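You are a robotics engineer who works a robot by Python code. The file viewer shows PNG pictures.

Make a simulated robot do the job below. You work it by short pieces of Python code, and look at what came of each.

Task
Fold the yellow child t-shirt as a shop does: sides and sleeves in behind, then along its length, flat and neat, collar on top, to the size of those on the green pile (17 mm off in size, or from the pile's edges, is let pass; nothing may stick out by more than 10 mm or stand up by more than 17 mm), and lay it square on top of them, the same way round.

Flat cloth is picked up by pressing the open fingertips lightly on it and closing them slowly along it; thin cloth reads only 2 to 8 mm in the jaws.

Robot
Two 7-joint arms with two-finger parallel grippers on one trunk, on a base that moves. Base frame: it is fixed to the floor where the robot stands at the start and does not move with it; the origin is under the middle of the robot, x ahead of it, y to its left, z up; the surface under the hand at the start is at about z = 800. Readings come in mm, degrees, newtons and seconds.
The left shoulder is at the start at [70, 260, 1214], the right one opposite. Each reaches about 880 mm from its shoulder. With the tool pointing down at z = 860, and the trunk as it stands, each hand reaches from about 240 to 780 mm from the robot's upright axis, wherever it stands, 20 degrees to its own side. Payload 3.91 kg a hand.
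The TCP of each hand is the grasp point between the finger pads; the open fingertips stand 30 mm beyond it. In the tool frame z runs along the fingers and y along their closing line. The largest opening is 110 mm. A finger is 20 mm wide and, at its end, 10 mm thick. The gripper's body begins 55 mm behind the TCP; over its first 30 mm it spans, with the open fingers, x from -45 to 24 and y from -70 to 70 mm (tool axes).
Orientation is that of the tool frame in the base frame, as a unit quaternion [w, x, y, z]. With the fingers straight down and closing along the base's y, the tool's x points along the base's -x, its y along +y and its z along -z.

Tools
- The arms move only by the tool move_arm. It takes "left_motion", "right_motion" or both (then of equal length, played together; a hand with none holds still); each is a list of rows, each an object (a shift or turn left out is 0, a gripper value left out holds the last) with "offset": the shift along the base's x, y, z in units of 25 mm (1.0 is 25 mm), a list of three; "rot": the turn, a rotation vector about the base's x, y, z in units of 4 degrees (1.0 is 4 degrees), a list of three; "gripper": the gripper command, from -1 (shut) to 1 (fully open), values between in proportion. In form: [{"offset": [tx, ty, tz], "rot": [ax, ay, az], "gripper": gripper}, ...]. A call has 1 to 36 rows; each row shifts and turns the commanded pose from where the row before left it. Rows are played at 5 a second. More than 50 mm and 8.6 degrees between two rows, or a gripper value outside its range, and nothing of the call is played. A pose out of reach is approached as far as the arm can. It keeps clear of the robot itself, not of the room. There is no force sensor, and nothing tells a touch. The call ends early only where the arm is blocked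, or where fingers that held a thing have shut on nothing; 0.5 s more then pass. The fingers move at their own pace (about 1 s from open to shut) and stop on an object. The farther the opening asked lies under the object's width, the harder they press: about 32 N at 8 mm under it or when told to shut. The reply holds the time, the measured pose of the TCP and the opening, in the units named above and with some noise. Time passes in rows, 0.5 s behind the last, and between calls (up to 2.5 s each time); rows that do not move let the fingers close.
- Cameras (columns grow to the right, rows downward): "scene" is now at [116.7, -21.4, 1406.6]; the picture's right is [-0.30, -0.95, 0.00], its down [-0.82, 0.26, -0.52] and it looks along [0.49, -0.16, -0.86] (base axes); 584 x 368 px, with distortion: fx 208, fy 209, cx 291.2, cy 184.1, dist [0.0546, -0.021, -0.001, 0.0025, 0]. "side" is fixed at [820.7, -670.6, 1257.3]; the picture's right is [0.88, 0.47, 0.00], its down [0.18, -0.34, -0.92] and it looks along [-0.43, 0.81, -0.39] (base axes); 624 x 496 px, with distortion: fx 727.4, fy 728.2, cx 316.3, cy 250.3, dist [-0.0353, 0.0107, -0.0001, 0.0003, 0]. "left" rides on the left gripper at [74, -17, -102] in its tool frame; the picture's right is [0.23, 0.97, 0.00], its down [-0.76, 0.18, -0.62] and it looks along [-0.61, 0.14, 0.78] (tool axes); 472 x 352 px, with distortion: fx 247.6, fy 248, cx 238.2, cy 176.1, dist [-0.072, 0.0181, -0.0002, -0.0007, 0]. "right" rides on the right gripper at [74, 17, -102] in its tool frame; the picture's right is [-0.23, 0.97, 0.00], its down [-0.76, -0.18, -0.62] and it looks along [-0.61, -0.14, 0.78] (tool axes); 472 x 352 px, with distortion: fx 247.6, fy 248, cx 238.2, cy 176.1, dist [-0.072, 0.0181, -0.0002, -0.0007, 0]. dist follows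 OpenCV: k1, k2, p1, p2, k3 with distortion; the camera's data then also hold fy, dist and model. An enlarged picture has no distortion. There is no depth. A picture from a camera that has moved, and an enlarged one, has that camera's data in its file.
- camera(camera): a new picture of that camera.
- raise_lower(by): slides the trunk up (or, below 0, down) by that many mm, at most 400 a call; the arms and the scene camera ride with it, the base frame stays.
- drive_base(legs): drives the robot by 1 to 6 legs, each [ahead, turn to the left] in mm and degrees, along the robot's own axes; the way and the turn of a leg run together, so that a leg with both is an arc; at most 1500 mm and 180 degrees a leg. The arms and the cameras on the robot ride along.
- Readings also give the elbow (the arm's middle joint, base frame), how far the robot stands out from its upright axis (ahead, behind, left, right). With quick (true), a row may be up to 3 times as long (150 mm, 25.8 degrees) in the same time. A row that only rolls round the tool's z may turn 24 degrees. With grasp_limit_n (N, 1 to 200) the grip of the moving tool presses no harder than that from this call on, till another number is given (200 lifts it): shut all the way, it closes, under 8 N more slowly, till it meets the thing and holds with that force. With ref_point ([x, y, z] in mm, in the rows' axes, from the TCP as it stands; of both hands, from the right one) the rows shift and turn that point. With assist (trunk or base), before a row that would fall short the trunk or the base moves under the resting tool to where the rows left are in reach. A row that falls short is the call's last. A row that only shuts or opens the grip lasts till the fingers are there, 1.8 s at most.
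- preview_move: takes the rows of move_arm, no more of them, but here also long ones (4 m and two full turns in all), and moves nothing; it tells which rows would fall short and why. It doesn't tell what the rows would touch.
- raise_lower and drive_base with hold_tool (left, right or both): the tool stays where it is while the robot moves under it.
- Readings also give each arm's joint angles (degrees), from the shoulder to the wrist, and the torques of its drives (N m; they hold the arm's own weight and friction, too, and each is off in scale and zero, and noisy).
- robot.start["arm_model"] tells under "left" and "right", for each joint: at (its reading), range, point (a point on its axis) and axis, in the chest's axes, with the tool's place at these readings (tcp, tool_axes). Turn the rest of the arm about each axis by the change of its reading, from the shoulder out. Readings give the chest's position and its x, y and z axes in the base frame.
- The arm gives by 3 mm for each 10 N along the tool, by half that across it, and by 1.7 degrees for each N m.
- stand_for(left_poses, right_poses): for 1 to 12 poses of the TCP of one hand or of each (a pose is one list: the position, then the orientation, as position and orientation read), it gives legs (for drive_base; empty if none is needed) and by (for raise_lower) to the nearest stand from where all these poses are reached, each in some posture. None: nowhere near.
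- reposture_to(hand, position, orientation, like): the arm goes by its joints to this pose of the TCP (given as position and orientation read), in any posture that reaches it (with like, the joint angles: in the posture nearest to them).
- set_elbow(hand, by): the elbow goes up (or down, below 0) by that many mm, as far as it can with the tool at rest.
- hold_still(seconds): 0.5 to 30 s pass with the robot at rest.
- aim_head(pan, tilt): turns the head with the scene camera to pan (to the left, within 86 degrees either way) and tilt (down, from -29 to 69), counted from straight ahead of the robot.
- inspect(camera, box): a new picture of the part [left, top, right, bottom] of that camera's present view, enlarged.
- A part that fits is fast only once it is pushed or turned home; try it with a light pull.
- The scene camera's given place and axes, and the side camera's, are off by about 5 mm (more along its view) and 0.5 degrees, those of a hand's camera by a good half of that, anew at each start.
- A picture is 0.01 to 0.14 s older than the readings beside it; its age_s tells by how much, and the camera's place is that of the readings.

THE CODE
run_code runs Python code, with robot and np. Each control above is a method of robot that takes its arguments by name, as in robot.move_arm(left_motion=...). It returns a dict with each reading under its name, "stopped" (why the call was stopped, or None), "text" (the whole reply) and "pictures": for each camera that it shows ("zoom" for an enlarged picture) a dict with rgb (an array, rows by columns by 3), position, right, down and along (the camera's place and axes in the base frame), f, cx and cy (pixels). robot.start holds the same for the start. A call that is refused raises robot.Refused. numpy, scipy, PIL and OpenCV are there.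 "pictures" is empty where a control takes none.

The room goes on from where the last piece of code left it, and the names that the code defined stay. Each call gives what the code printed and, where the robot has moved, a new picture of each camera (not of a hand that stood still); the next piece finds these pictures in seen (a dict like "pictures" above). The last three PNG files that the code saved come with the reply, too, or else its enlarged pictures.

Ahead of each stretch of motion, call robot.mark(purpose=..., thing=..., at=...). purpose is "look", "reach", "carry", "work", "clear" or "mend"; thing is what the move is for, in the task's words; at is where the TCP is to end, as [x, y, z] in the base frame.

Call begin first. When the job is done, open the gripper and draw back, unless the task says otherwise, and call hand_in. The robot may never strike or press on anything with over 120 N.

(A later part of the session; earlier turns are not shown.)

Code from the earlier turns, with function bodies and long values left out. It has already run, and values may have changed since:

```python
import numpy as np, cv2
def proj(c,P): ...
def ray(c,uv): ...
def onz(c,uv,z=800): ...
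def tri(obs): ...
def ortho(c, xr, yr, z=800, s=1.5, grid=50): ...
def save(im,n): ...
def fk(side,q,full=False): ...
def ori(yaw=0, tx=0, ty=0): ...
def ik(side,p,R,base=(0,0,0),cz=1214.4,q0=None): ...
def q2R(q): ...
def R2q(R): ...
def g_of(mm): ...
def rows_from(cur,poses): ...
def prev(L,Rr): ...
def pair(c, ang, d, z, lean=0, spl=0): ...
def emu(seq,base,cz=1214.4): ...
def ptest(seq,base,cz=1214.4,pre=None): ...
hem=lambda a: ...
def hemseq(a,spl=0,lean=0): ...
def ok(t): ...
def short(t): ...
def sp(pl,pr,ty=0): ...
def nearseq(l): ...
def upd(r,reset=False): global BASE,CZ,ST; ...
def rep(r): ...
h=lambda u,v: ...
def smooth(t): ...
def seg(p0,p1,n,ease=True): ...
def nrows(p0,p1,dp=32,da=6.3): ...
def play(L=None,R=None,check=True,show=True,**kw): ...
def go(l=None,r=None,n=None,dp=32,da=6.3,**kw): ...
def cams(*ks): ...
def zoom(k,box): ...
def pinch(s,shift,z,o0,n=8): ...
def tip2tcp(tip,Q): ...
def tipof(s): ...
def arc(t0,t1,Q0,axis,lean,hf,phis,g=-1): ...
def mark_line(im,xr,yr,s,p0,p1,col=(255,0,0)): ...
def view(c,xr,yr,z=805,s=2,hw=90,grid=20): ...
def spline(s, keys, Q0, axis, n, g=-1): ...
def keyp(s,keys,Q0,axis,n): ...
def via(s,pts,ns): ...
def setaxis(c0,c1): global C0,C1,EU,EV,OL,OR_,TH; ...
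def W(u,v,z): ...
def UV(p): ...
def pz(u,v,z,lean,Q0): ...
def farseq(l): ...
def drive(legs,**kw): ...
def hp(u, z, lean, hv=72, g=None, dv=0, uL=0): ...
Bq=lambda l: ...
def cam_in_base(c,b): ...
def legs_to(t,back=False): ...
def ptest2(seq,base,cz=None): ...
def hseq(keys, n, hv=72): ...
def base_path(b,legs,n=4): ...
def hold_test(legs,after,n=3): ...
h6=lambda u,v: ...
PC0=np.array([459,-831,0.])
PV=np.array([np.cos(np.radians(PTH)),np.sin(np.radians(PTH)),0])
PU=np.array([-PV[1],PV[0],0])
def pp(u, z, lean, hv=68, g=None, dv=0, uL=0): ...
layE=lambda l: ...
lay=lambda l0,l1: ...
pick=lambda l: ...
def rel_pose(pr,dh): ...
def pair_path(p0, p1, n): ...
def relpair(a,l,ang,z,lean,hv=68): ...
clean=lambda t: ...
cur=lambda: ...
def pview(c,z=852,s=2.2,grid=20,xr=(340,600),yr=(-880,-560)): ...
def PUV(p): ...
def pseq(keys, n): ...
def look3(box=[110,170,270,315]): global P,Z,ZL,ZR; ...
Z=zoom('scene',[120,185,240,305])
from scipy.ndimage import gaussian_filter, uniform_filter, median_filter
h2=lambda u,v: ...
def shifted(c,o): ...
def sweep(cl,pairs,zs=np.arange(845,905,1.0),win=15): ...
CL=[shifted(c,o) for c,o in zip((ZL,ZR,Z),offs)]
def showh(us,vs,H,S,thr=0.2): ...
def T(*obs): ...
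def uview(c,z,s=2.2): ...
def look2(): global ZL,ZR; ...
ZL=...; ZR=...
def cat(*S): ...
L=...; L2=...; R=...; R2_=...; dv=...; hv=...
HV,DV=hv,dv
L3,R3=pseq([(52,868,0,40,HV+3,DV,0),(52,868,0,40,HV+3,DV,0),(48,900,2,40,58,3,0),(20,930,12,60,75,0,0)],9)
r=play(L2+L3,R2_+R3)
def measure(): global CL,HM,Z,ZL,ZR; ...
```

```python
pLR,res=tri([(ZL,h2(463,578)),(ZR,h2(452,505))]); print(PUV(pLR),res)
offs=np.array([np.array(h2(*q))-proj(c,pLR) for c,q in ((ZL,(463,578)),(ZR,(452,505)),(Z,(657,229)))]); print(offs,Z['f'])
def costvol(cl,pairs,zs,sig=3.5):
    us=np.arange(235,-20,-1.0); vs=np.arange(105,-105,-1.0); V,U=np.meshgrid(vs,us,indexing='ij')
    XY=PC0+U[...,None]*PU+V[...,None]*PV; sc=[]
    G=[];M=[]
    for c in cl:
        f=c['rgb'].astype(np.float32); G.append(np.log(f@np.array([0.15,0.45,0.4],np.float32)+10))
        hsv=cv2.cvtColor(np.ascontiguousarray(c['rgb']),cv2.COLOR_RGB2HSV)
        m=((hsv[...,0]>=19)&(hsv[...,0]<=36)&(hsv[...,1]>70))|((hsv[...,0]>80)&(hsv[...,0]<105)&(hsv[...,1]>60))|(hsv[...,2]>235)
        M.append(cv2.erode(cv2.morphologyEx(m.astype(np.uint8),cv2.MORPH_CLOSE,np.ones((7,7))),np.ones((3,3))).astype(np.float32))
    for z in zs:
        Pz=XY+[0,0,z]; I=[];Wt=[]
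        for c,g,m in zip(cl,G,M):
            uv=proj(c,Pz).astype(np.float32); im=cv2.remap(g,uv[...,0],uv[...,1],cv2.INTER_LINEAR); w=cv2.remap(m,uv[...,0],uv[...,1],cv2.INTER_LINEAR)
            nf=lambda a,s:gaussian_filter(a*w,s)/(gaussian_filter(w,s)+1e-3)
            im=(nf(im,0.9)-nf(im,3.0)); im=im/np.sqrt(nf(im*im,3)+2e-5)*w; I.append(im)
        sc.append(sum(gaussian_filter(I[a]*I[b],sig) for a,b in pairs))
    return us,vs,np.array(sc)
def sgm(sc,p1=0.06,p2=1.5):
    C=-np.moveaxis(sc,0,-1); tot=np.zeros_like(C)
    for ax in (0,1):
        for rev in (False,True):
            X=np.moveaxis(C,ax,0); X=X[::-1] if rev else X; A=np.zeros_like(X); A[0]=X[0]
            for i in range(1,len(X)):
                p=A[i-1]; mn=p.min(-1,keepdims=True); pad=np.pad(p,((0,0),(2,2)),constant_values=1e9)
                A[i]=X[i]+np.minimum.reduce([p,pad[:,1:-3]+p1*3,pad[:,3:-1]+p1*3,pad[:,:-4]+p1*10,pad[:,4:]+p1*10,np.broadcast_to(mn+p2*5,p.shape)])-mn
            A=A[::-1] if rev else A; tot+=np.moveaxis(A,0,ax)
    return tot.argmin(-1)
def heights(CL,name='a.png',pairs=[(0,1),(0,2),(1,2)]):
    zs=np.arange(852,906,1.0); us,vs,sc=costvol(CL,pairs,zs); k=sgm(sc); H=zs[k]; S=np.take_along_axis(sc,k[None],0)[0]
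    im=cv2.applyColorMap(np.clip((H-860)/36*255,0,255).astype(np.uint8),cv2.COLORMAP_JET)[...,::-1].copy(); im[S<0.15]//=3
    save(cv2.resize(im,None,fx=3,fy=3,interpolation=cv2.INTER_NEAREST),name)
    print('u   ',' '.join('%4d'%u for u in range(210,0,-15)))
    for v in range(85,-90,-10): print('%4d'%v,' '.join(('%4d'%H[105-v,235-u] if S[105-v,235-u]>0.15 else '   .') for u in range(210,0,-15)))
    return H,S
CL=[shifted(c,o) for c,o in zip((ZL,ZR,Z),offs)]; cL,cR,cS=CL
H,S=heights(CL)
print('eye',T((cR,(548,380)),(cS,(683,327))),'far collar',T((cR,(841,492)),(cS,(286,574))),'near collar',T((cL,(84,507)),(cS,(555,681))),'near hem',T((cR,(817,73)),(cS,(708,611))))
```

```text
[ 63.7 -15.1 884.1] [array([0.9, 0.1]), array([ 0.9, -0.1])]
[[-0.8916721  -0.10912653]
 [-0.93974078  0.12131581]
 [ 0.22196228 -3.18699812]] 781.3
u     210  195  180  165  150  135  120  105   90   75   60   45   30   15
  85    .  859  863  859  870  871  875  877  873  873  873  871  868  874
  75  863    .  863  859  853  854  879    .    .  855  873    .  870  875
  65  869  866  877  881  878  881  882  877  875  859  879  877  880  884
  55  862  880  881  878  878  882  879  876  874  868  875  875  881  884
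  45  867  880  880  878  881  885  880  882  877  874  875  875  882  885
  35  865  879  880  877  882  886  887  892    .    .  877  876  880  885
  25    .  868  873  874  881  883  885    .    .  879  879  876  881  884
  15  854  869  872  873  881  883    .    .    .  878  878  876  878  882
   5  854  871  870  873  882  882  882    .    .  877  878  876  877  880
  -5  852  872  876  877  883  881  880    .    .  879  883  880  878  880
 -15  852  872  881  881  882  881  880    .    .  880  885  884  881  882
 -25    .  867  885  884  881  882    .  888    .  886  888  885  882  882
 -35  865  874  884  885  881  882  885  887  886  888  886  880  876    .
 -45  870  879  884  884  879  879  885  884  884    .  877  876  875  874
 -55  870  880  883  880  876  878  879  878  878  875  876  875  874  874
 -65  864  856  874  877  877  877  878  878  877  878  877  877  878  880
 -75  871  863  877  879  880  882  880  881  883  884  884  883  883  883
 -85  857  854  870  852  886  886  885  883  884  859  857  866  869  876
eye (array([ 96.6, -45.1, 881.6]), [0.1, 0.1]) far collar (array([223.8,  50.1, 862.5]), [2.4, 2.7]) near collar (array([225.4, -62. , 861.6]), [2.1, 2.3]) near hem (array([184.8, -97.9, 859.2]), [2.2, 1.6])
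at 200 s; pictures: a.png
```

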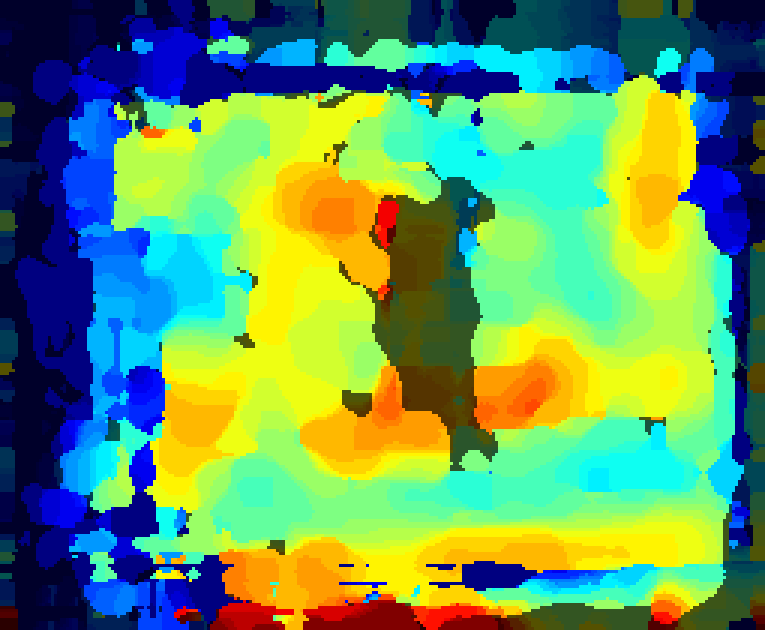

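```python
robot.mark(purpose='work',thing='square the sides of the yellow t-shirt on the pile',at=[565,-683,889])
L,R=cat(pseq([(20,930,12,60,75,0,0),(100,925,6,44,108,0,0),(156,885,1,36,116,0,0),(158,855.5,0,36,114,0,0)],12),
        pseq([(158,855.5,0,36,114,0,0),(158,855.5,0,36,101,0,0),(158,858.5,0,36,96,0,0),(158,859.5,0,36,91.5,0,0)],9))
r=play(L,R)
if r: look2()
```

```text
stopped None base [100.5, -420.9, -57.5] cz 1214.8
left [563.6, -681.4, 889.5] dev [-0.3  0.2  0. ] rotdev [ 0.1 -0.2 -0. ] open 35.7 q [102.5, 32.4, -124.0, 113.6, -61.1, -0.8, 40.3]
right [381.6, -665.4, 890.0] dev [-0.   0.2  0.5] rotdev [ 0.2 -0.4 -0.3] open 35.3 q [96.0, -19.1, -109.1, 97.1, -68.1, 2.9, 153.6]
at 205 s; pictures: scene, right, left, side, a.png, b.png, c.png
```

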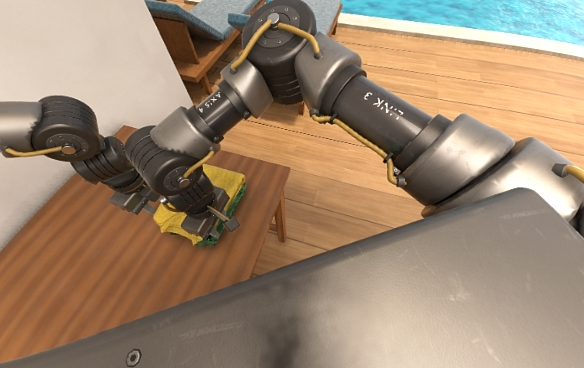

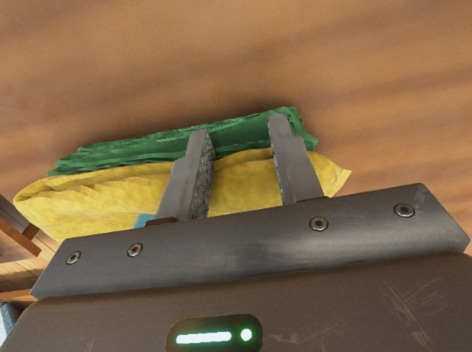

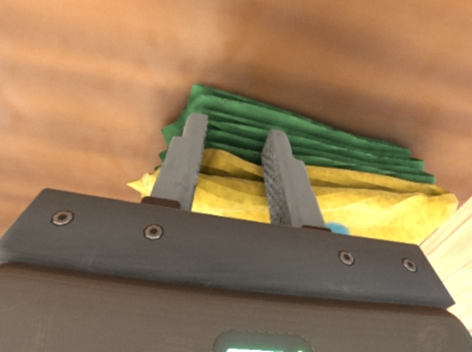

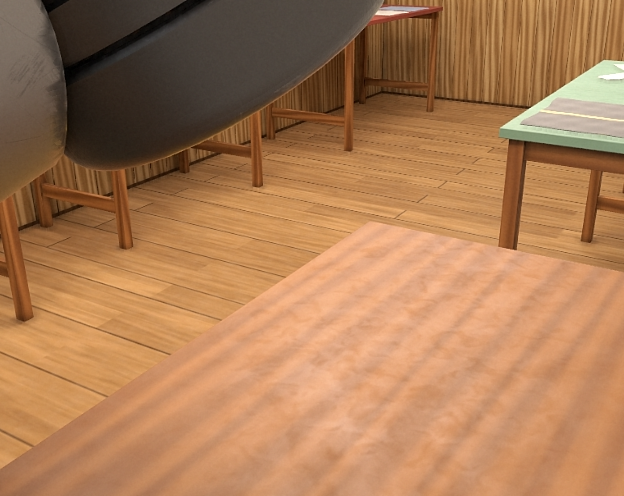

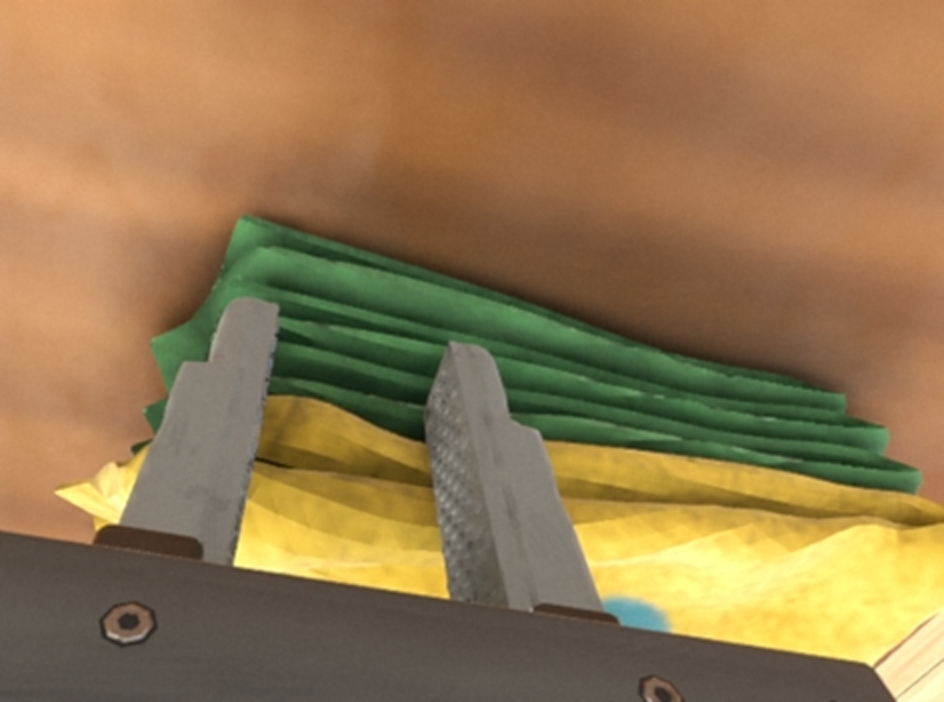

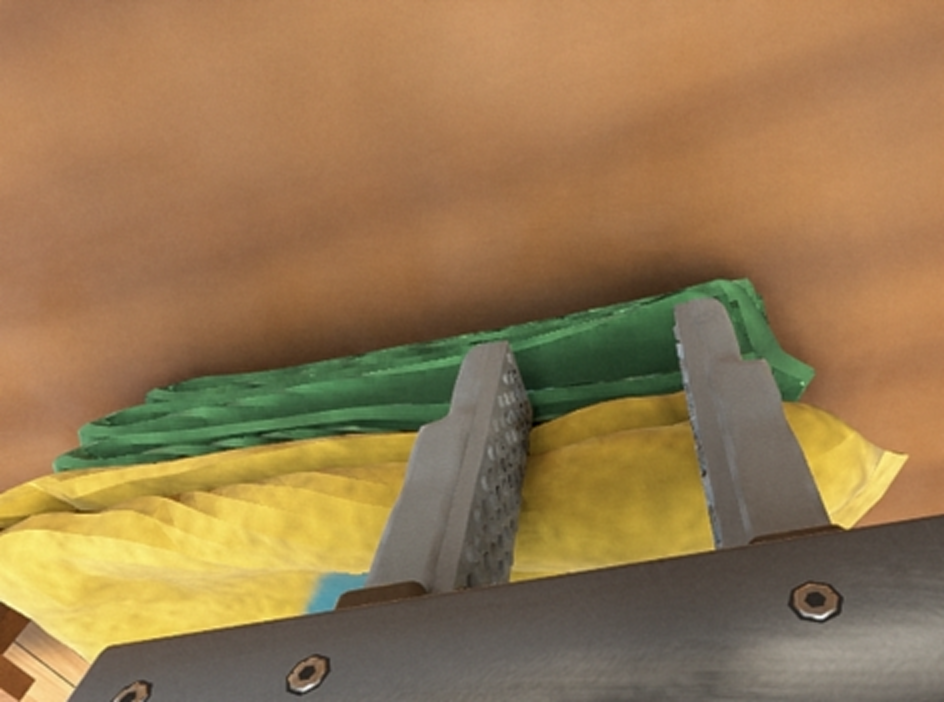

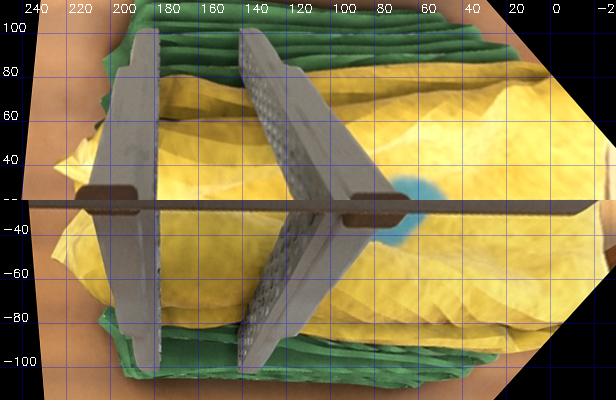

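```python
L,R=pseq([(158,859.5,0,36,91.5,0,0),(158,860.5,0,36,106,0,0),(152,885,0,36,112,0,0),(120,925,0,30,100,0,0)],10)
r=play(L,R)
if r:
    ZL=zoom('left',[90,40,420,230]); ZR=zoom('right',[52,40,382,230])
    save(cv2.resize(ZL['rgb'],None,fx=2,fy=2,interpolation=cv2.INTER_CUBIC),'a.png');save(cv2.resize(ZR['rgb'],None,fx=2,fy=2,interpolation=cv2.INTER_CUBIC),'b.png')
    save(np.vstack([uview(ZL,862,3.2)[:368],uview(ZR,862,3.2)[-368:]]),'c.png')
```

```text
stopped None base [100.5, -420.9, -57.5] cz 1213.8
left [569.3, -719.5, 955.0] dev [0.2 0.7 0. ] rotdev [ 0.1 -0.1 -0. ] open 29.7 q [109.7, 29.4, -121.2, 108.6, -64.8, 9.7, 39.1]
right [370.5, -702.1, 956.0] dev [0.7 0.6 1. ] rotdev [ 0.   0.1 -0.2] open 29.7 q [103.1, -12.6, -103.1, 101.8, -71.8, 9.4, 152.0]
at 208 s; pictures: scene, right, left, side, a.png, b.png, c.png
```

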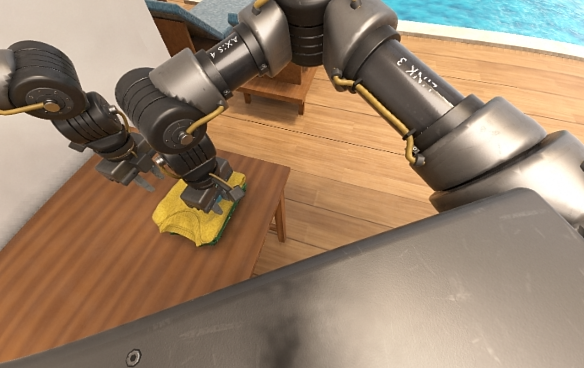

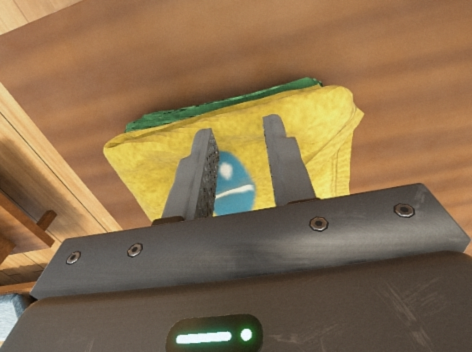

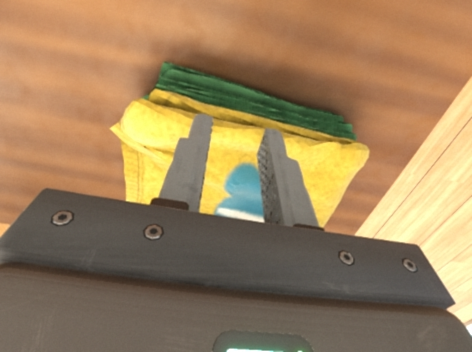

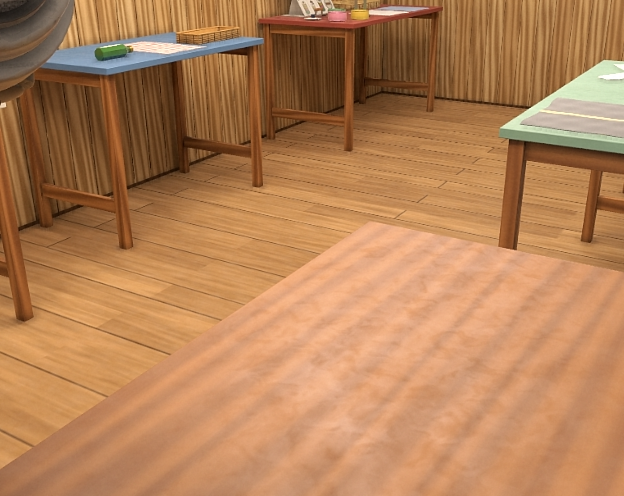

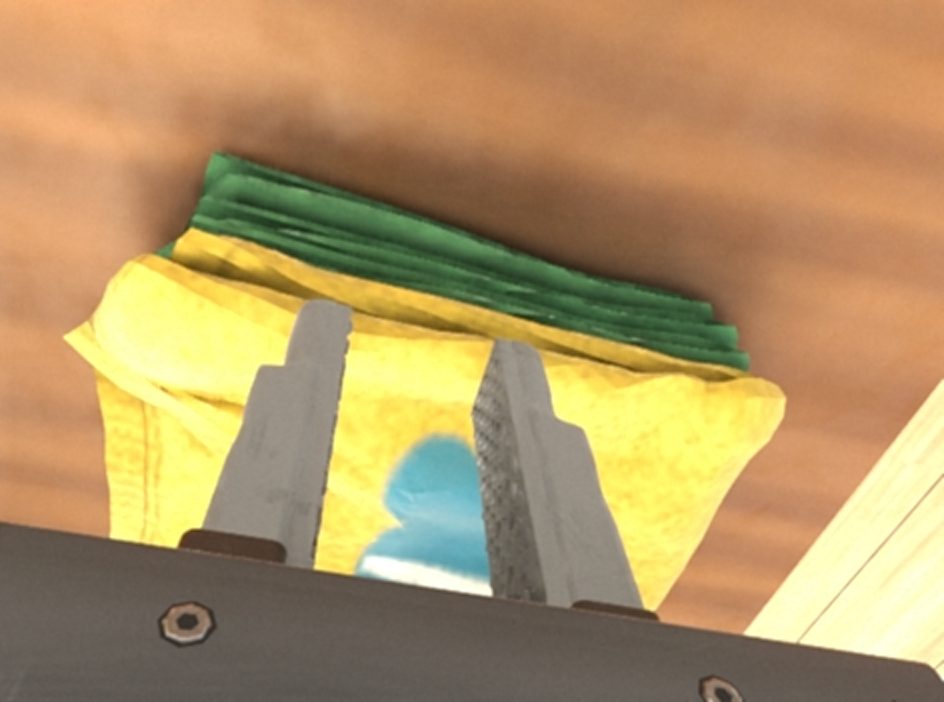

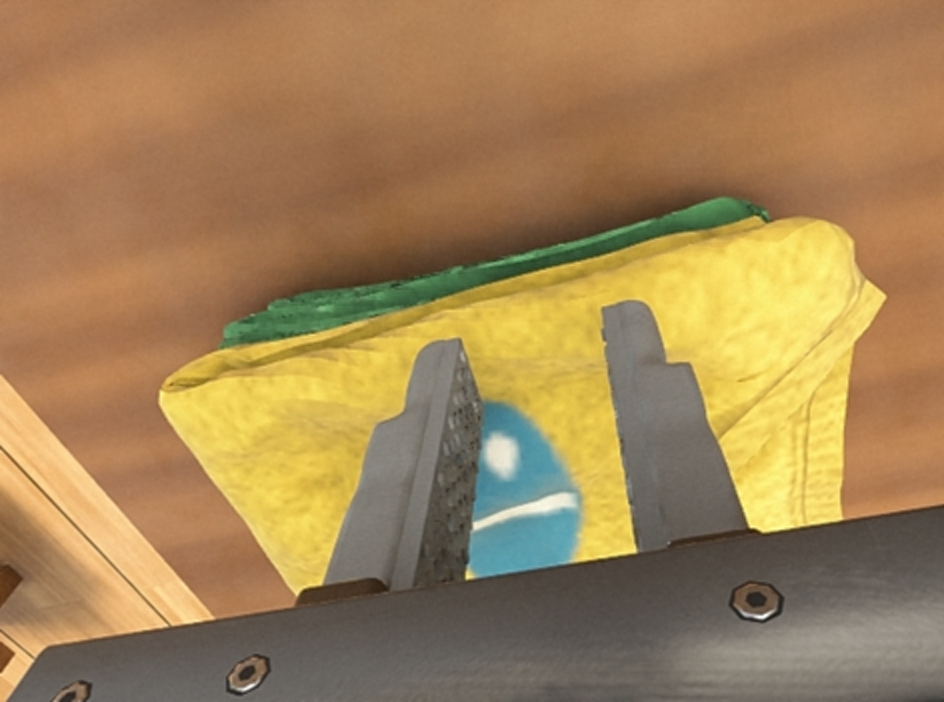

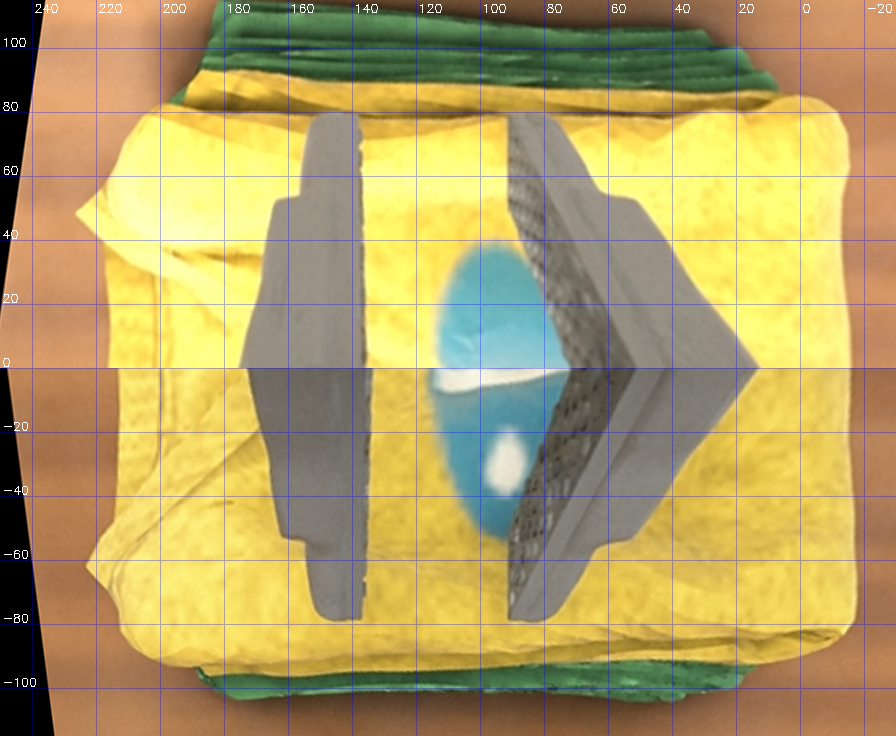

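```python
robot.mark(purpose='clear',thing='yellow t-shirt on the green pile',at=[530,-850,970])
L,R=pseq([(120,925,0,30,100,0,0),(55,935,6,30,88,0,0),(-8,940,14,30,76,0,0)],8)
r=play(L,R)
if r: measure()
```

```text
stopped None base [100.5, -420.9, -57.5] cz 1214.6
left [533.9, -851.8, 969.5] dev [0.5 1.  0.4] rotdev [0.  0.3 0.1] open 29.7 q [105.2, -3.8, -131.6, 57.8, -75.9, 40.5, 18.0]
right [381.5, -838.7, 969.7] dev [-0.5  0.9  0.6] rotdev [-0.1 -0.2  0. ] open 29.7 q [101.6, 1.2, -107.5, 82.4, -66.8, 25.8, 121.3]
at 210 s; pictures: scene, right, left, side, a.png, b.png, c.png
```

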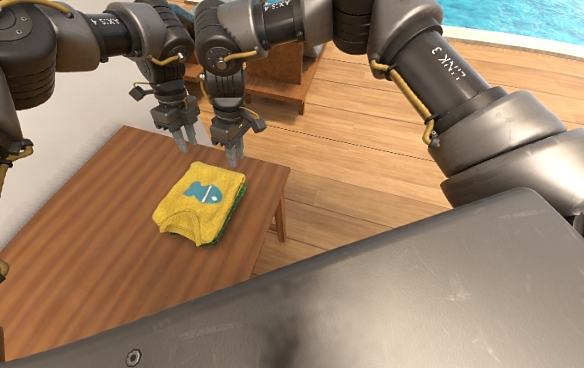

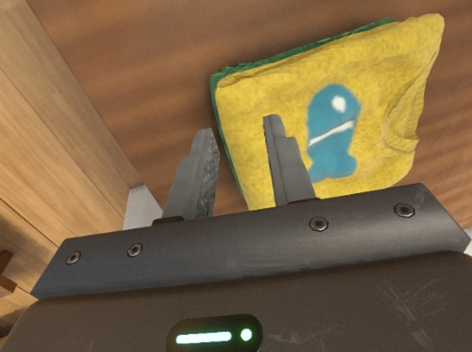

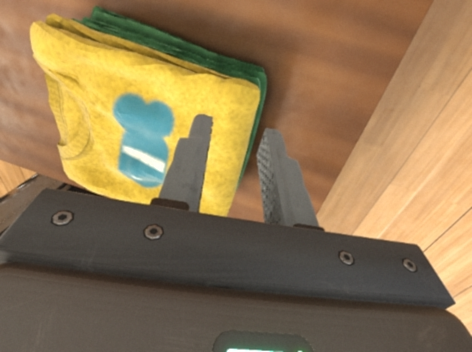

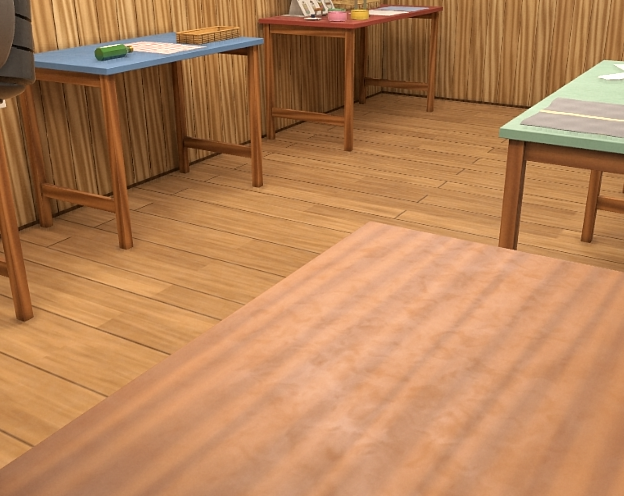

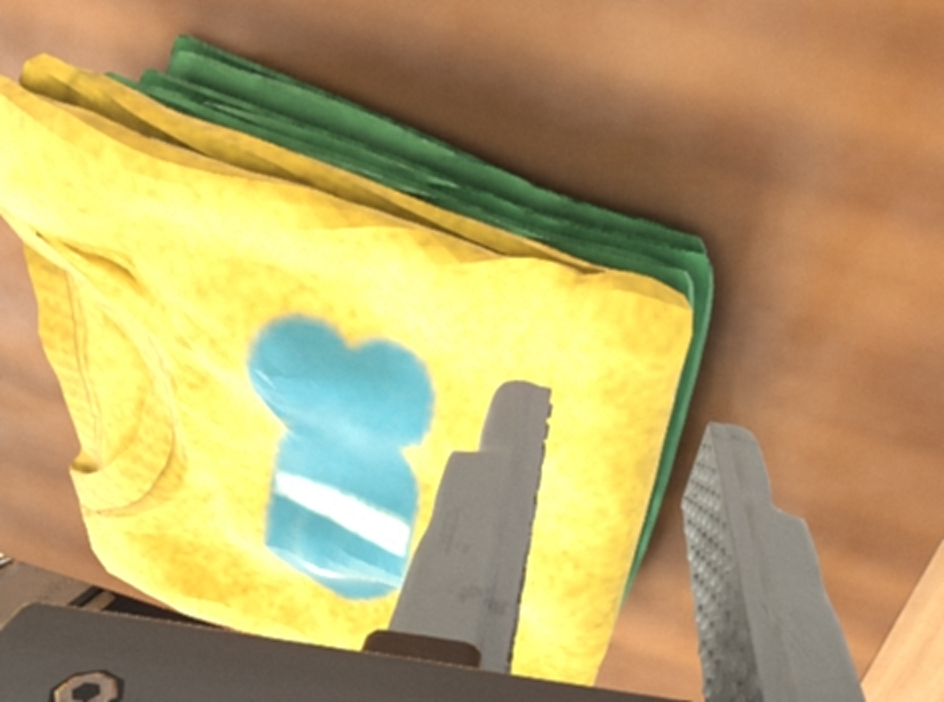

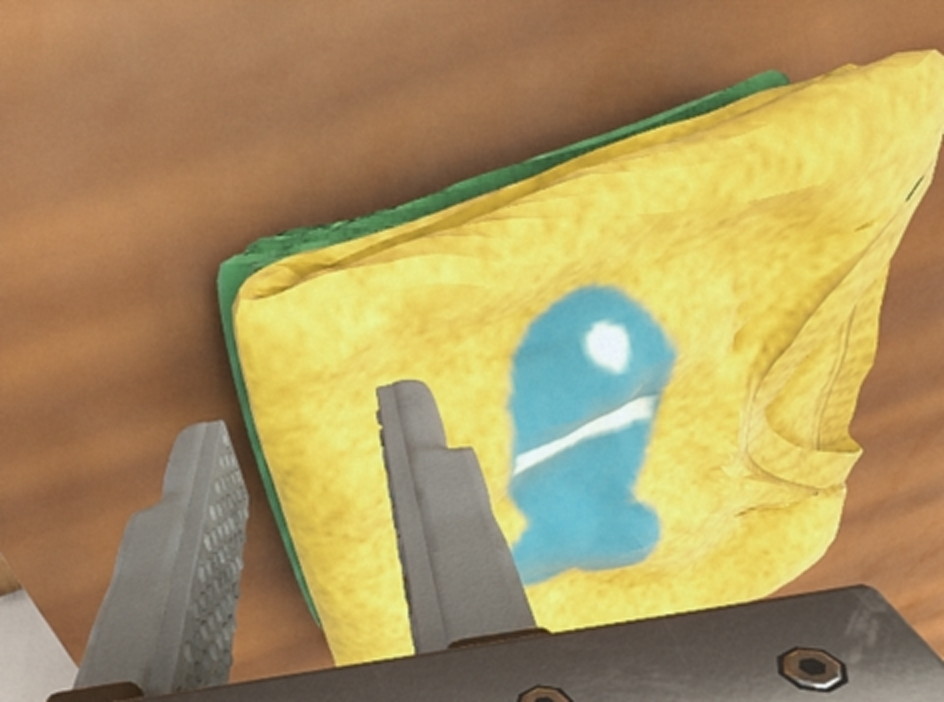

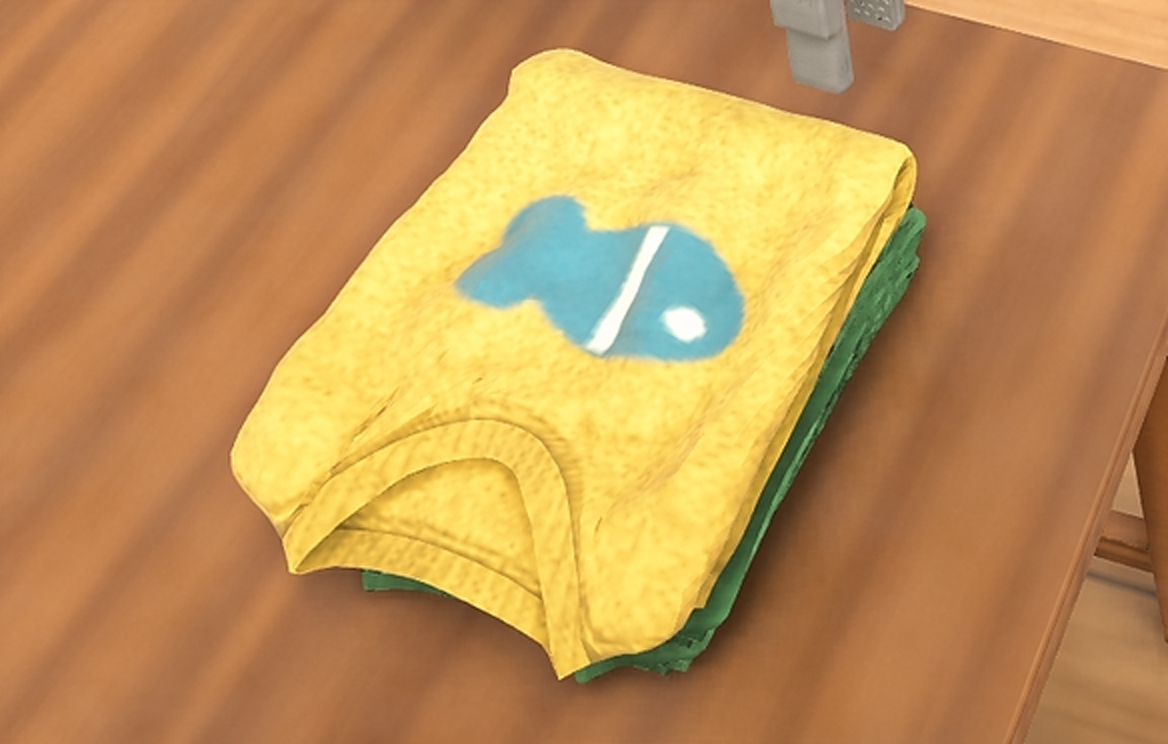

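```python
obs1=[(ZL,h2(277,483)),(ZR,h2(654,405)),(Z,h2(593,351))]
obs2=[(ZL,h2(408,540)),(ZR,h2(513,467)),(Z,h2(658,226))]
p1,r1=tri(obs1);p2,r2=tri(obs2)
print(p1,r1,p2,r2)
offs=-(np.array(r1)+np.array(r2))/2
CL=[shifted(c,o) for c,o in zip([ZL,ZR,Z],offs)]
H,S=heights(CL,'a.png')
save(cv2.resize(ZL['rgb'],None,fx=2,fy=2,interpolation=cv2.INTER_CUBIC),'b.png')
ZS=zoom('side',[0,0,624,496])
save(cv2.resize(Z['rgb'],None,fx=2,fy=2,interpolation=cv2.INTER_CUBIC),'c.png')
```

```text
[ 453.58598196 -714.42505081  879.83888013] [array([2.2, 1.4]), array([0.8, 1. ]), array([-1.1,  1.4])] [ 449.80667088 -767.30388599  886.61435912] [array([1.9, 1.3]), array([1. , 1.4]), array([-0.3,  1.6])]
u     210  195  180  165  150  135  120  105   90   75   60   45   30   15
  85  852  868  866  867  872  875  878  879  875  875  875  872  870  875
  75  852  868  867  891  884  888  884  879  880  881    .    .  872  885
  65    .    .  890  885  882  883  882  879  878  879  880  879  881  885
  55  854  880  884  886  885  883  882  878  876  876  878  877    .  886
  45  865  879  875  880  883  886  887  884  880  876  877  876  865  861
  35  864  872  874  878  884  887  888  892  887  901  879    .    .  886
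  25    .  867  873  876  883  884  888  887  884  883  881    .    .  885
  15  854  868  872  873  882  883  882  887  880  879  880    .    .  882
   5  854  871  871  874  884  884  883  882  877  878  879    .    .  881
  -5  854  869  882  880  884  882  881  878  878  881  885    .    .  881
 -15  852  871  882  883  884  883  881  878  879  882  886    .    .  884
 -25  853  872  869  886  883  883  880  882  884  888  890    .    .  884
 -35  865  869  885  887  882  884  887    .  887  888  888  885    .  881
 -45  867  876  886  885  880  880  885    .  883  880  880  877    .  879
 -55  867  881  887  885  880  880  881  879  881  877  877  877  877  879
 -65  865  863  887  888  887  880  881  879  878  878  881  880  881  885
 -75  860  855  888  890  891  890  888  884  885  886  887  886  885  885
 -85  859  857  855  852  890  889  887  887  886  886  887  886  881  876
at 210 s; pictures: a.png, b.png, c.png
```

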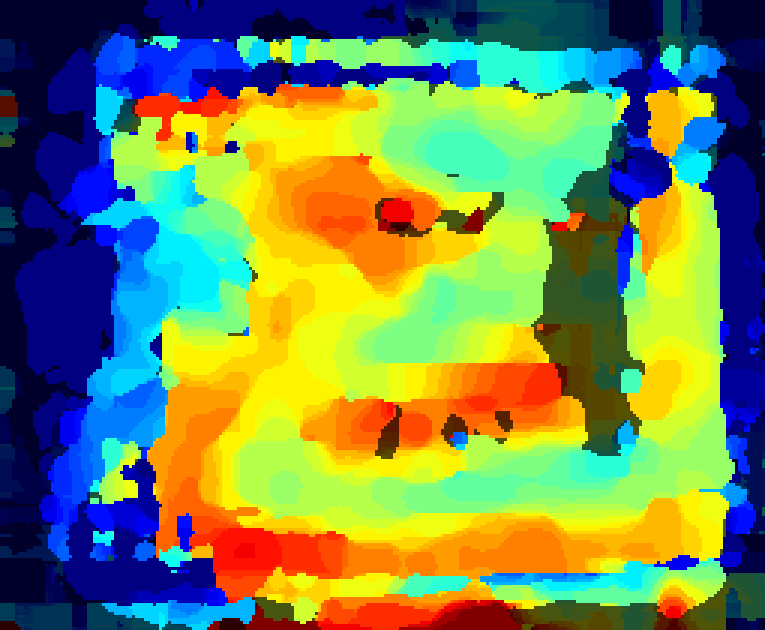

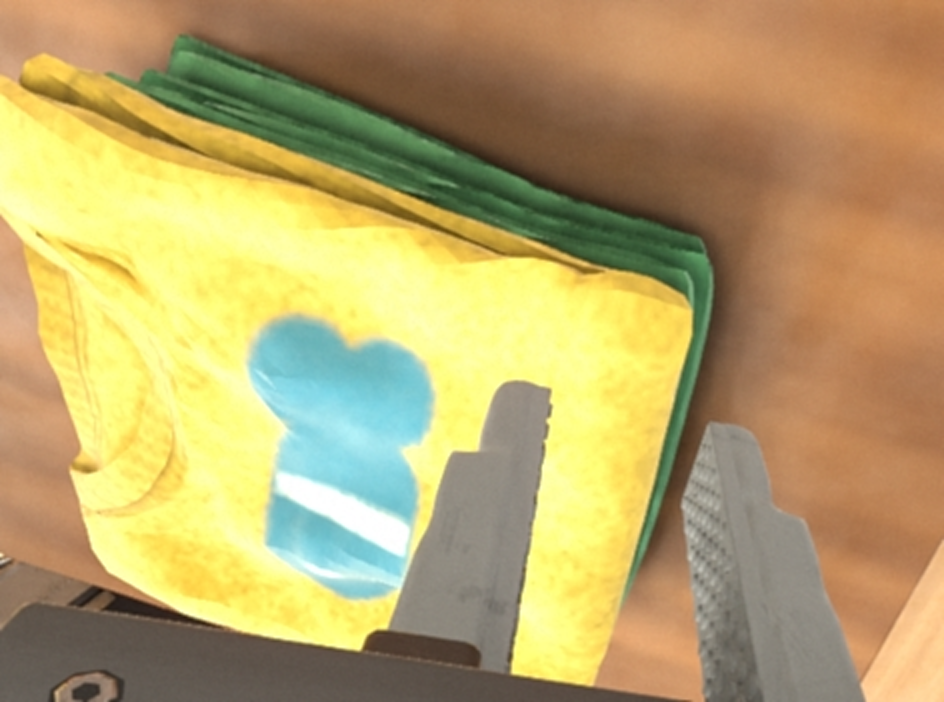

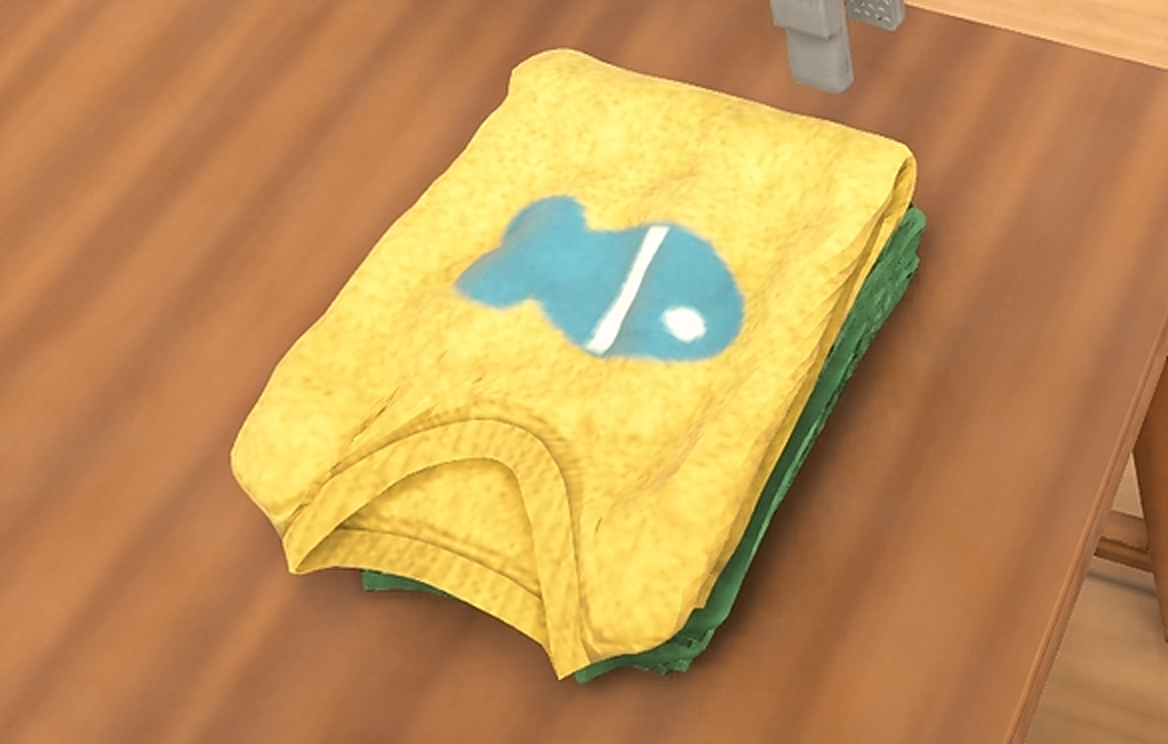

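```python
save(cv2.resize(ZR['rgb'],None,fx=2,fy=2,interpolation=cv2.INTER_CUBIC),'a.png')
C=cams('side','scene')
save(C['side']['rgb'],'b.png')
save(np.vstack([uview(CL[2],881),uview(CL[1],881)]),'c.png')
```

```text
at 210 s; pictures: a.png, b.png, c.png
```

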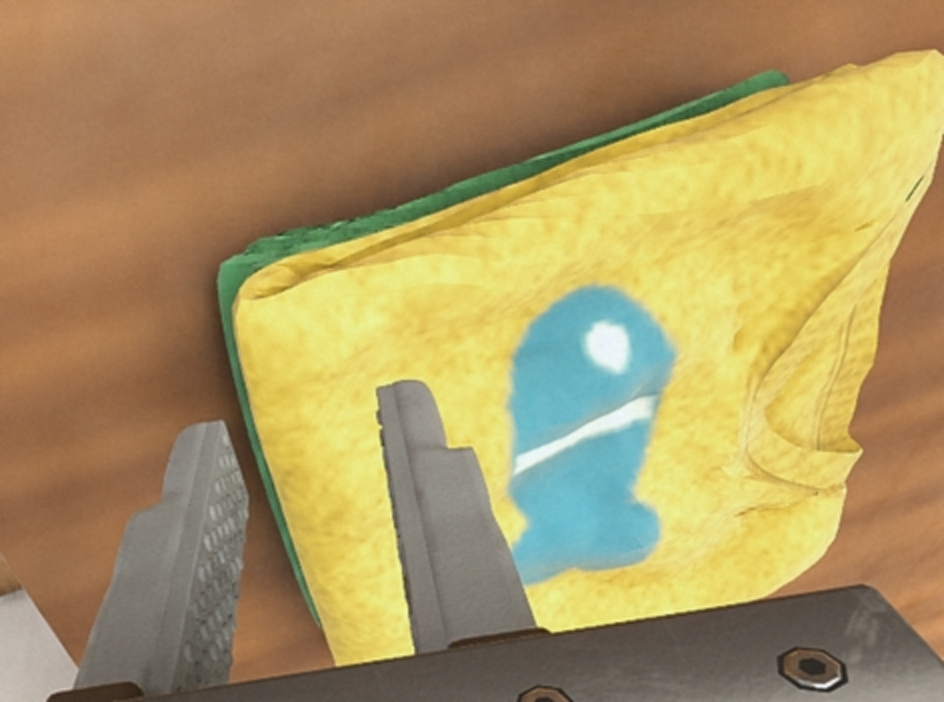

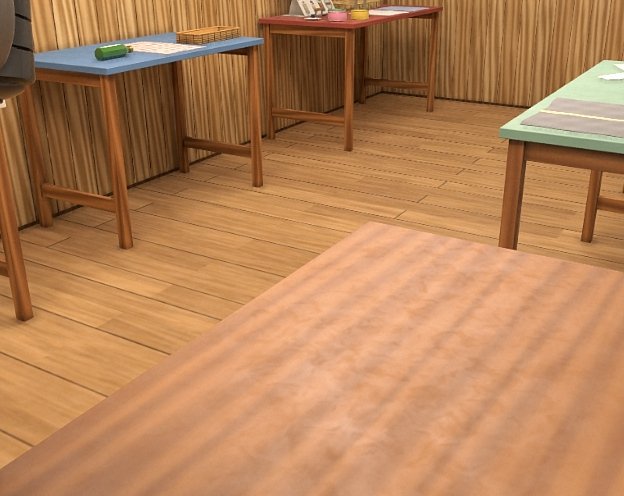

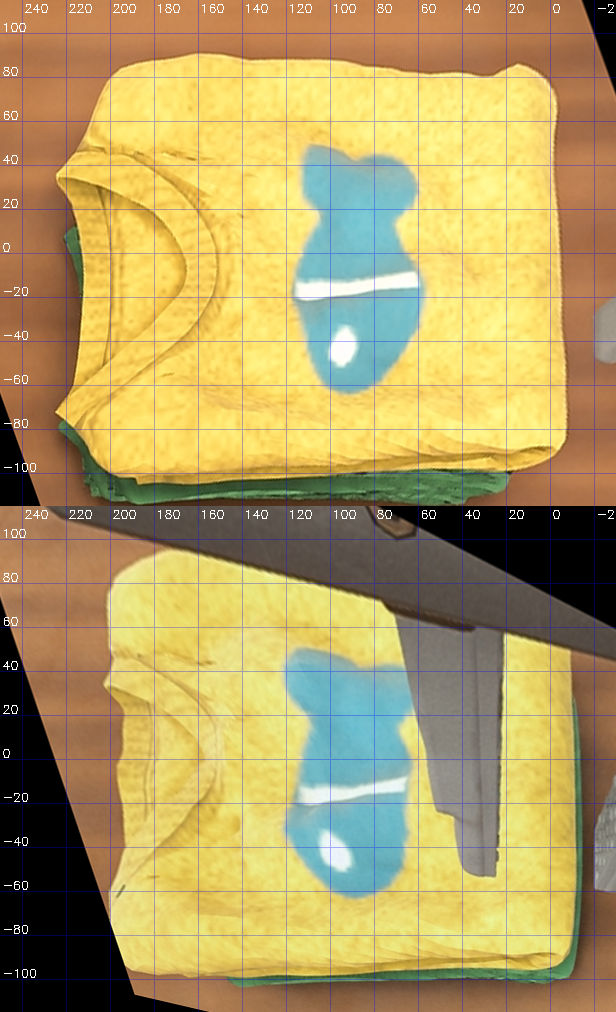

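```python
L,R=pseq([(-8,940,14,30,76,0,0),(30,1030,8,110,120,0,0)],8)
robot.mark(purpose='clear',thing='folded yellow child t-shirt on the green pile',at=[float(x) for x in np.round(R[-1][0])])
r=play(L,R)
```

```text
stopped None base [100.5, -420.9, -57.5] cz 1215.3
left [580.7, -815.3, 1060.1] dev [-0.1  0.4  0.4] rotdev [-0.2  0.2 -0. ] open 109.9 q [118.4, 9.2, -129.7, 75.3, -72.1, 39.0, 21.7]
right [341.8, -794.0, 1060.0] dev [0.1 0.8 0.3] rotdev [ 0.2  0.1 -0. ] open 109.9 q [113.4, 3.9, -101.1, 100.9, -69.9, 26.9, 137.4]
at 213 s; pictures: scene, right, left, side
```

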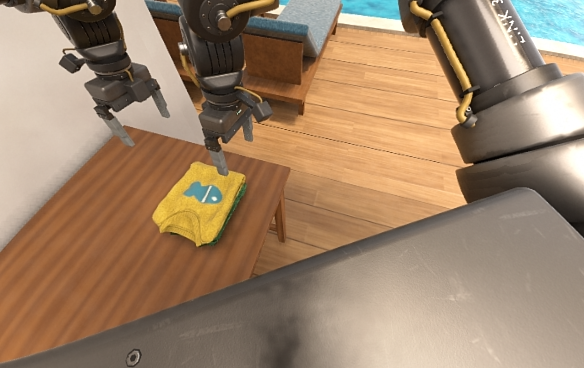

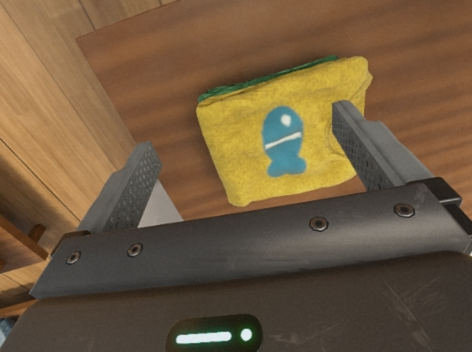

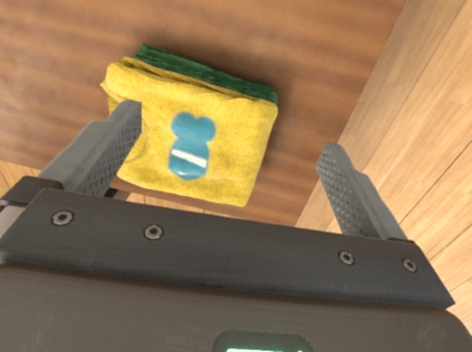

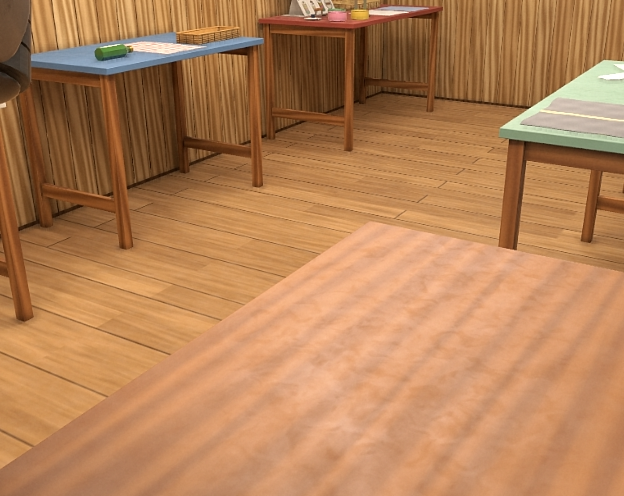

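```python
ZL=zoom('left',[85,25,305,215]); ZR=zoom('right',[180,35,400,215]); Z=zoom('scene',[145,155,255,255])
for z,n in ((ZL,'a.png'),(ZR,'b.png'),(Z,'c.png')):
    save(cv2.resize(z['rgb'],None,fx=2,fy=2,interpolation=cv2.INTER_CUBIC),n)
```

```text
at 213 s; pictures: a.png, b.png, c.png
```

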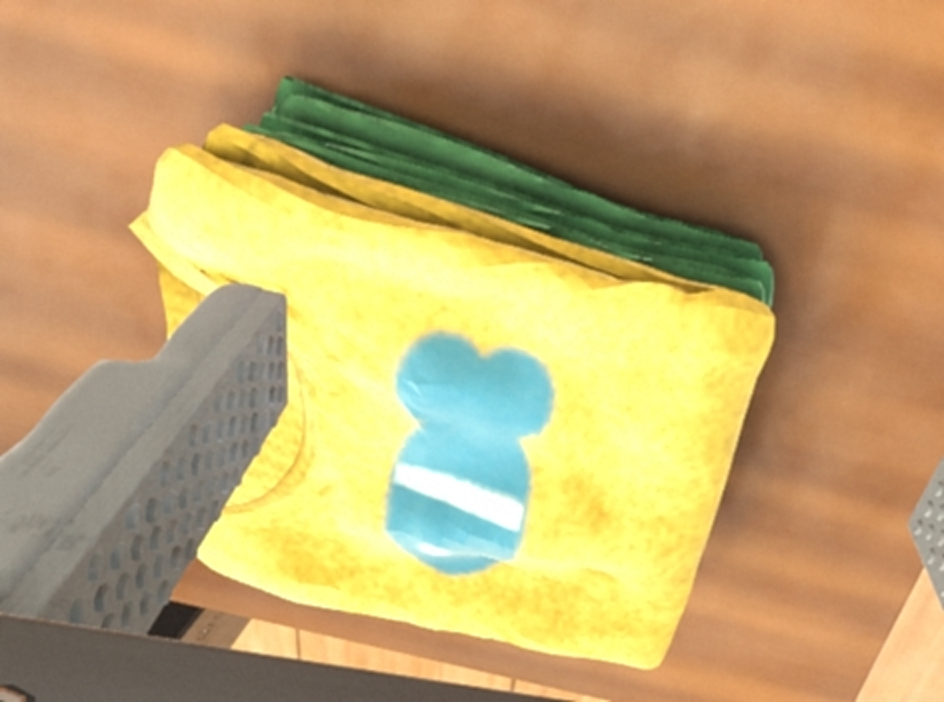

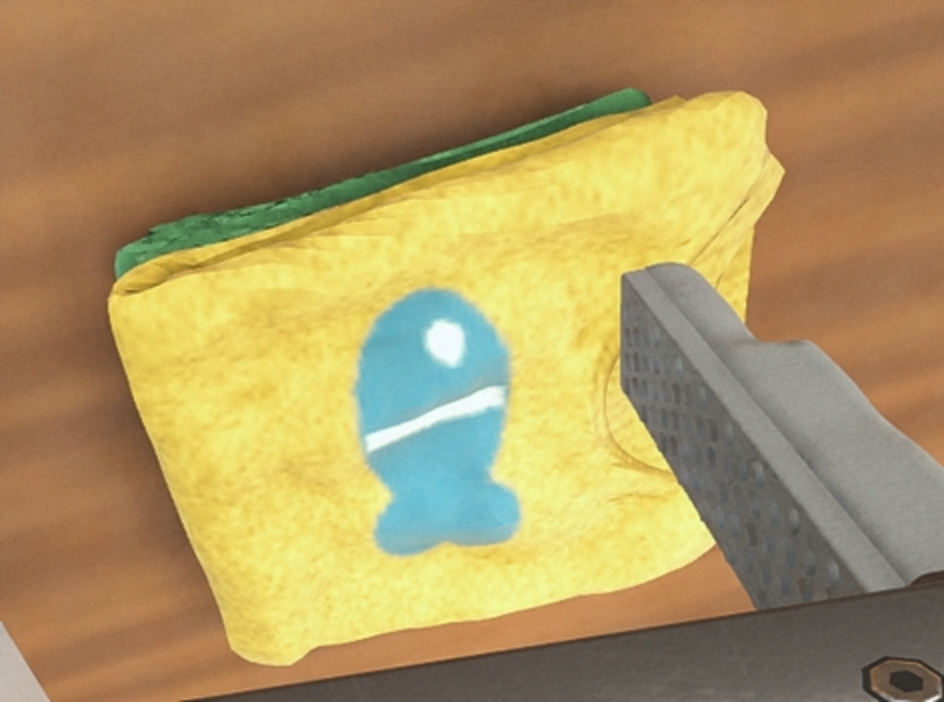

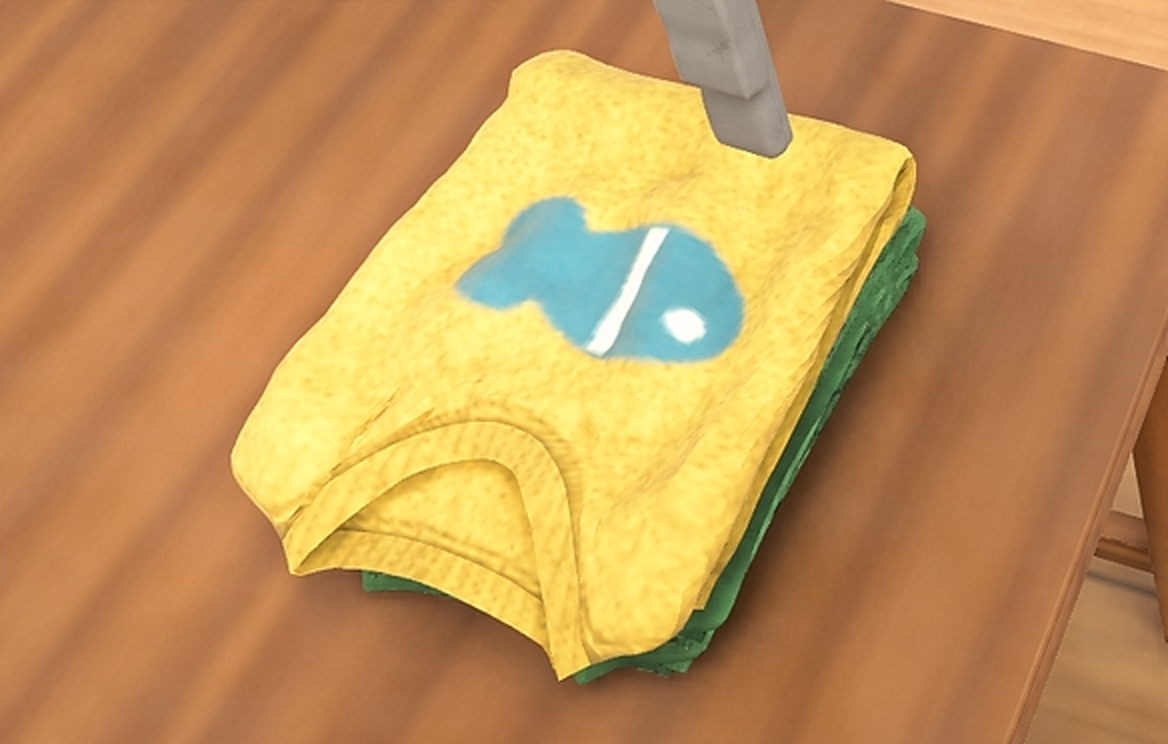

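Request:
hand_in()

```text
Handed in.
```

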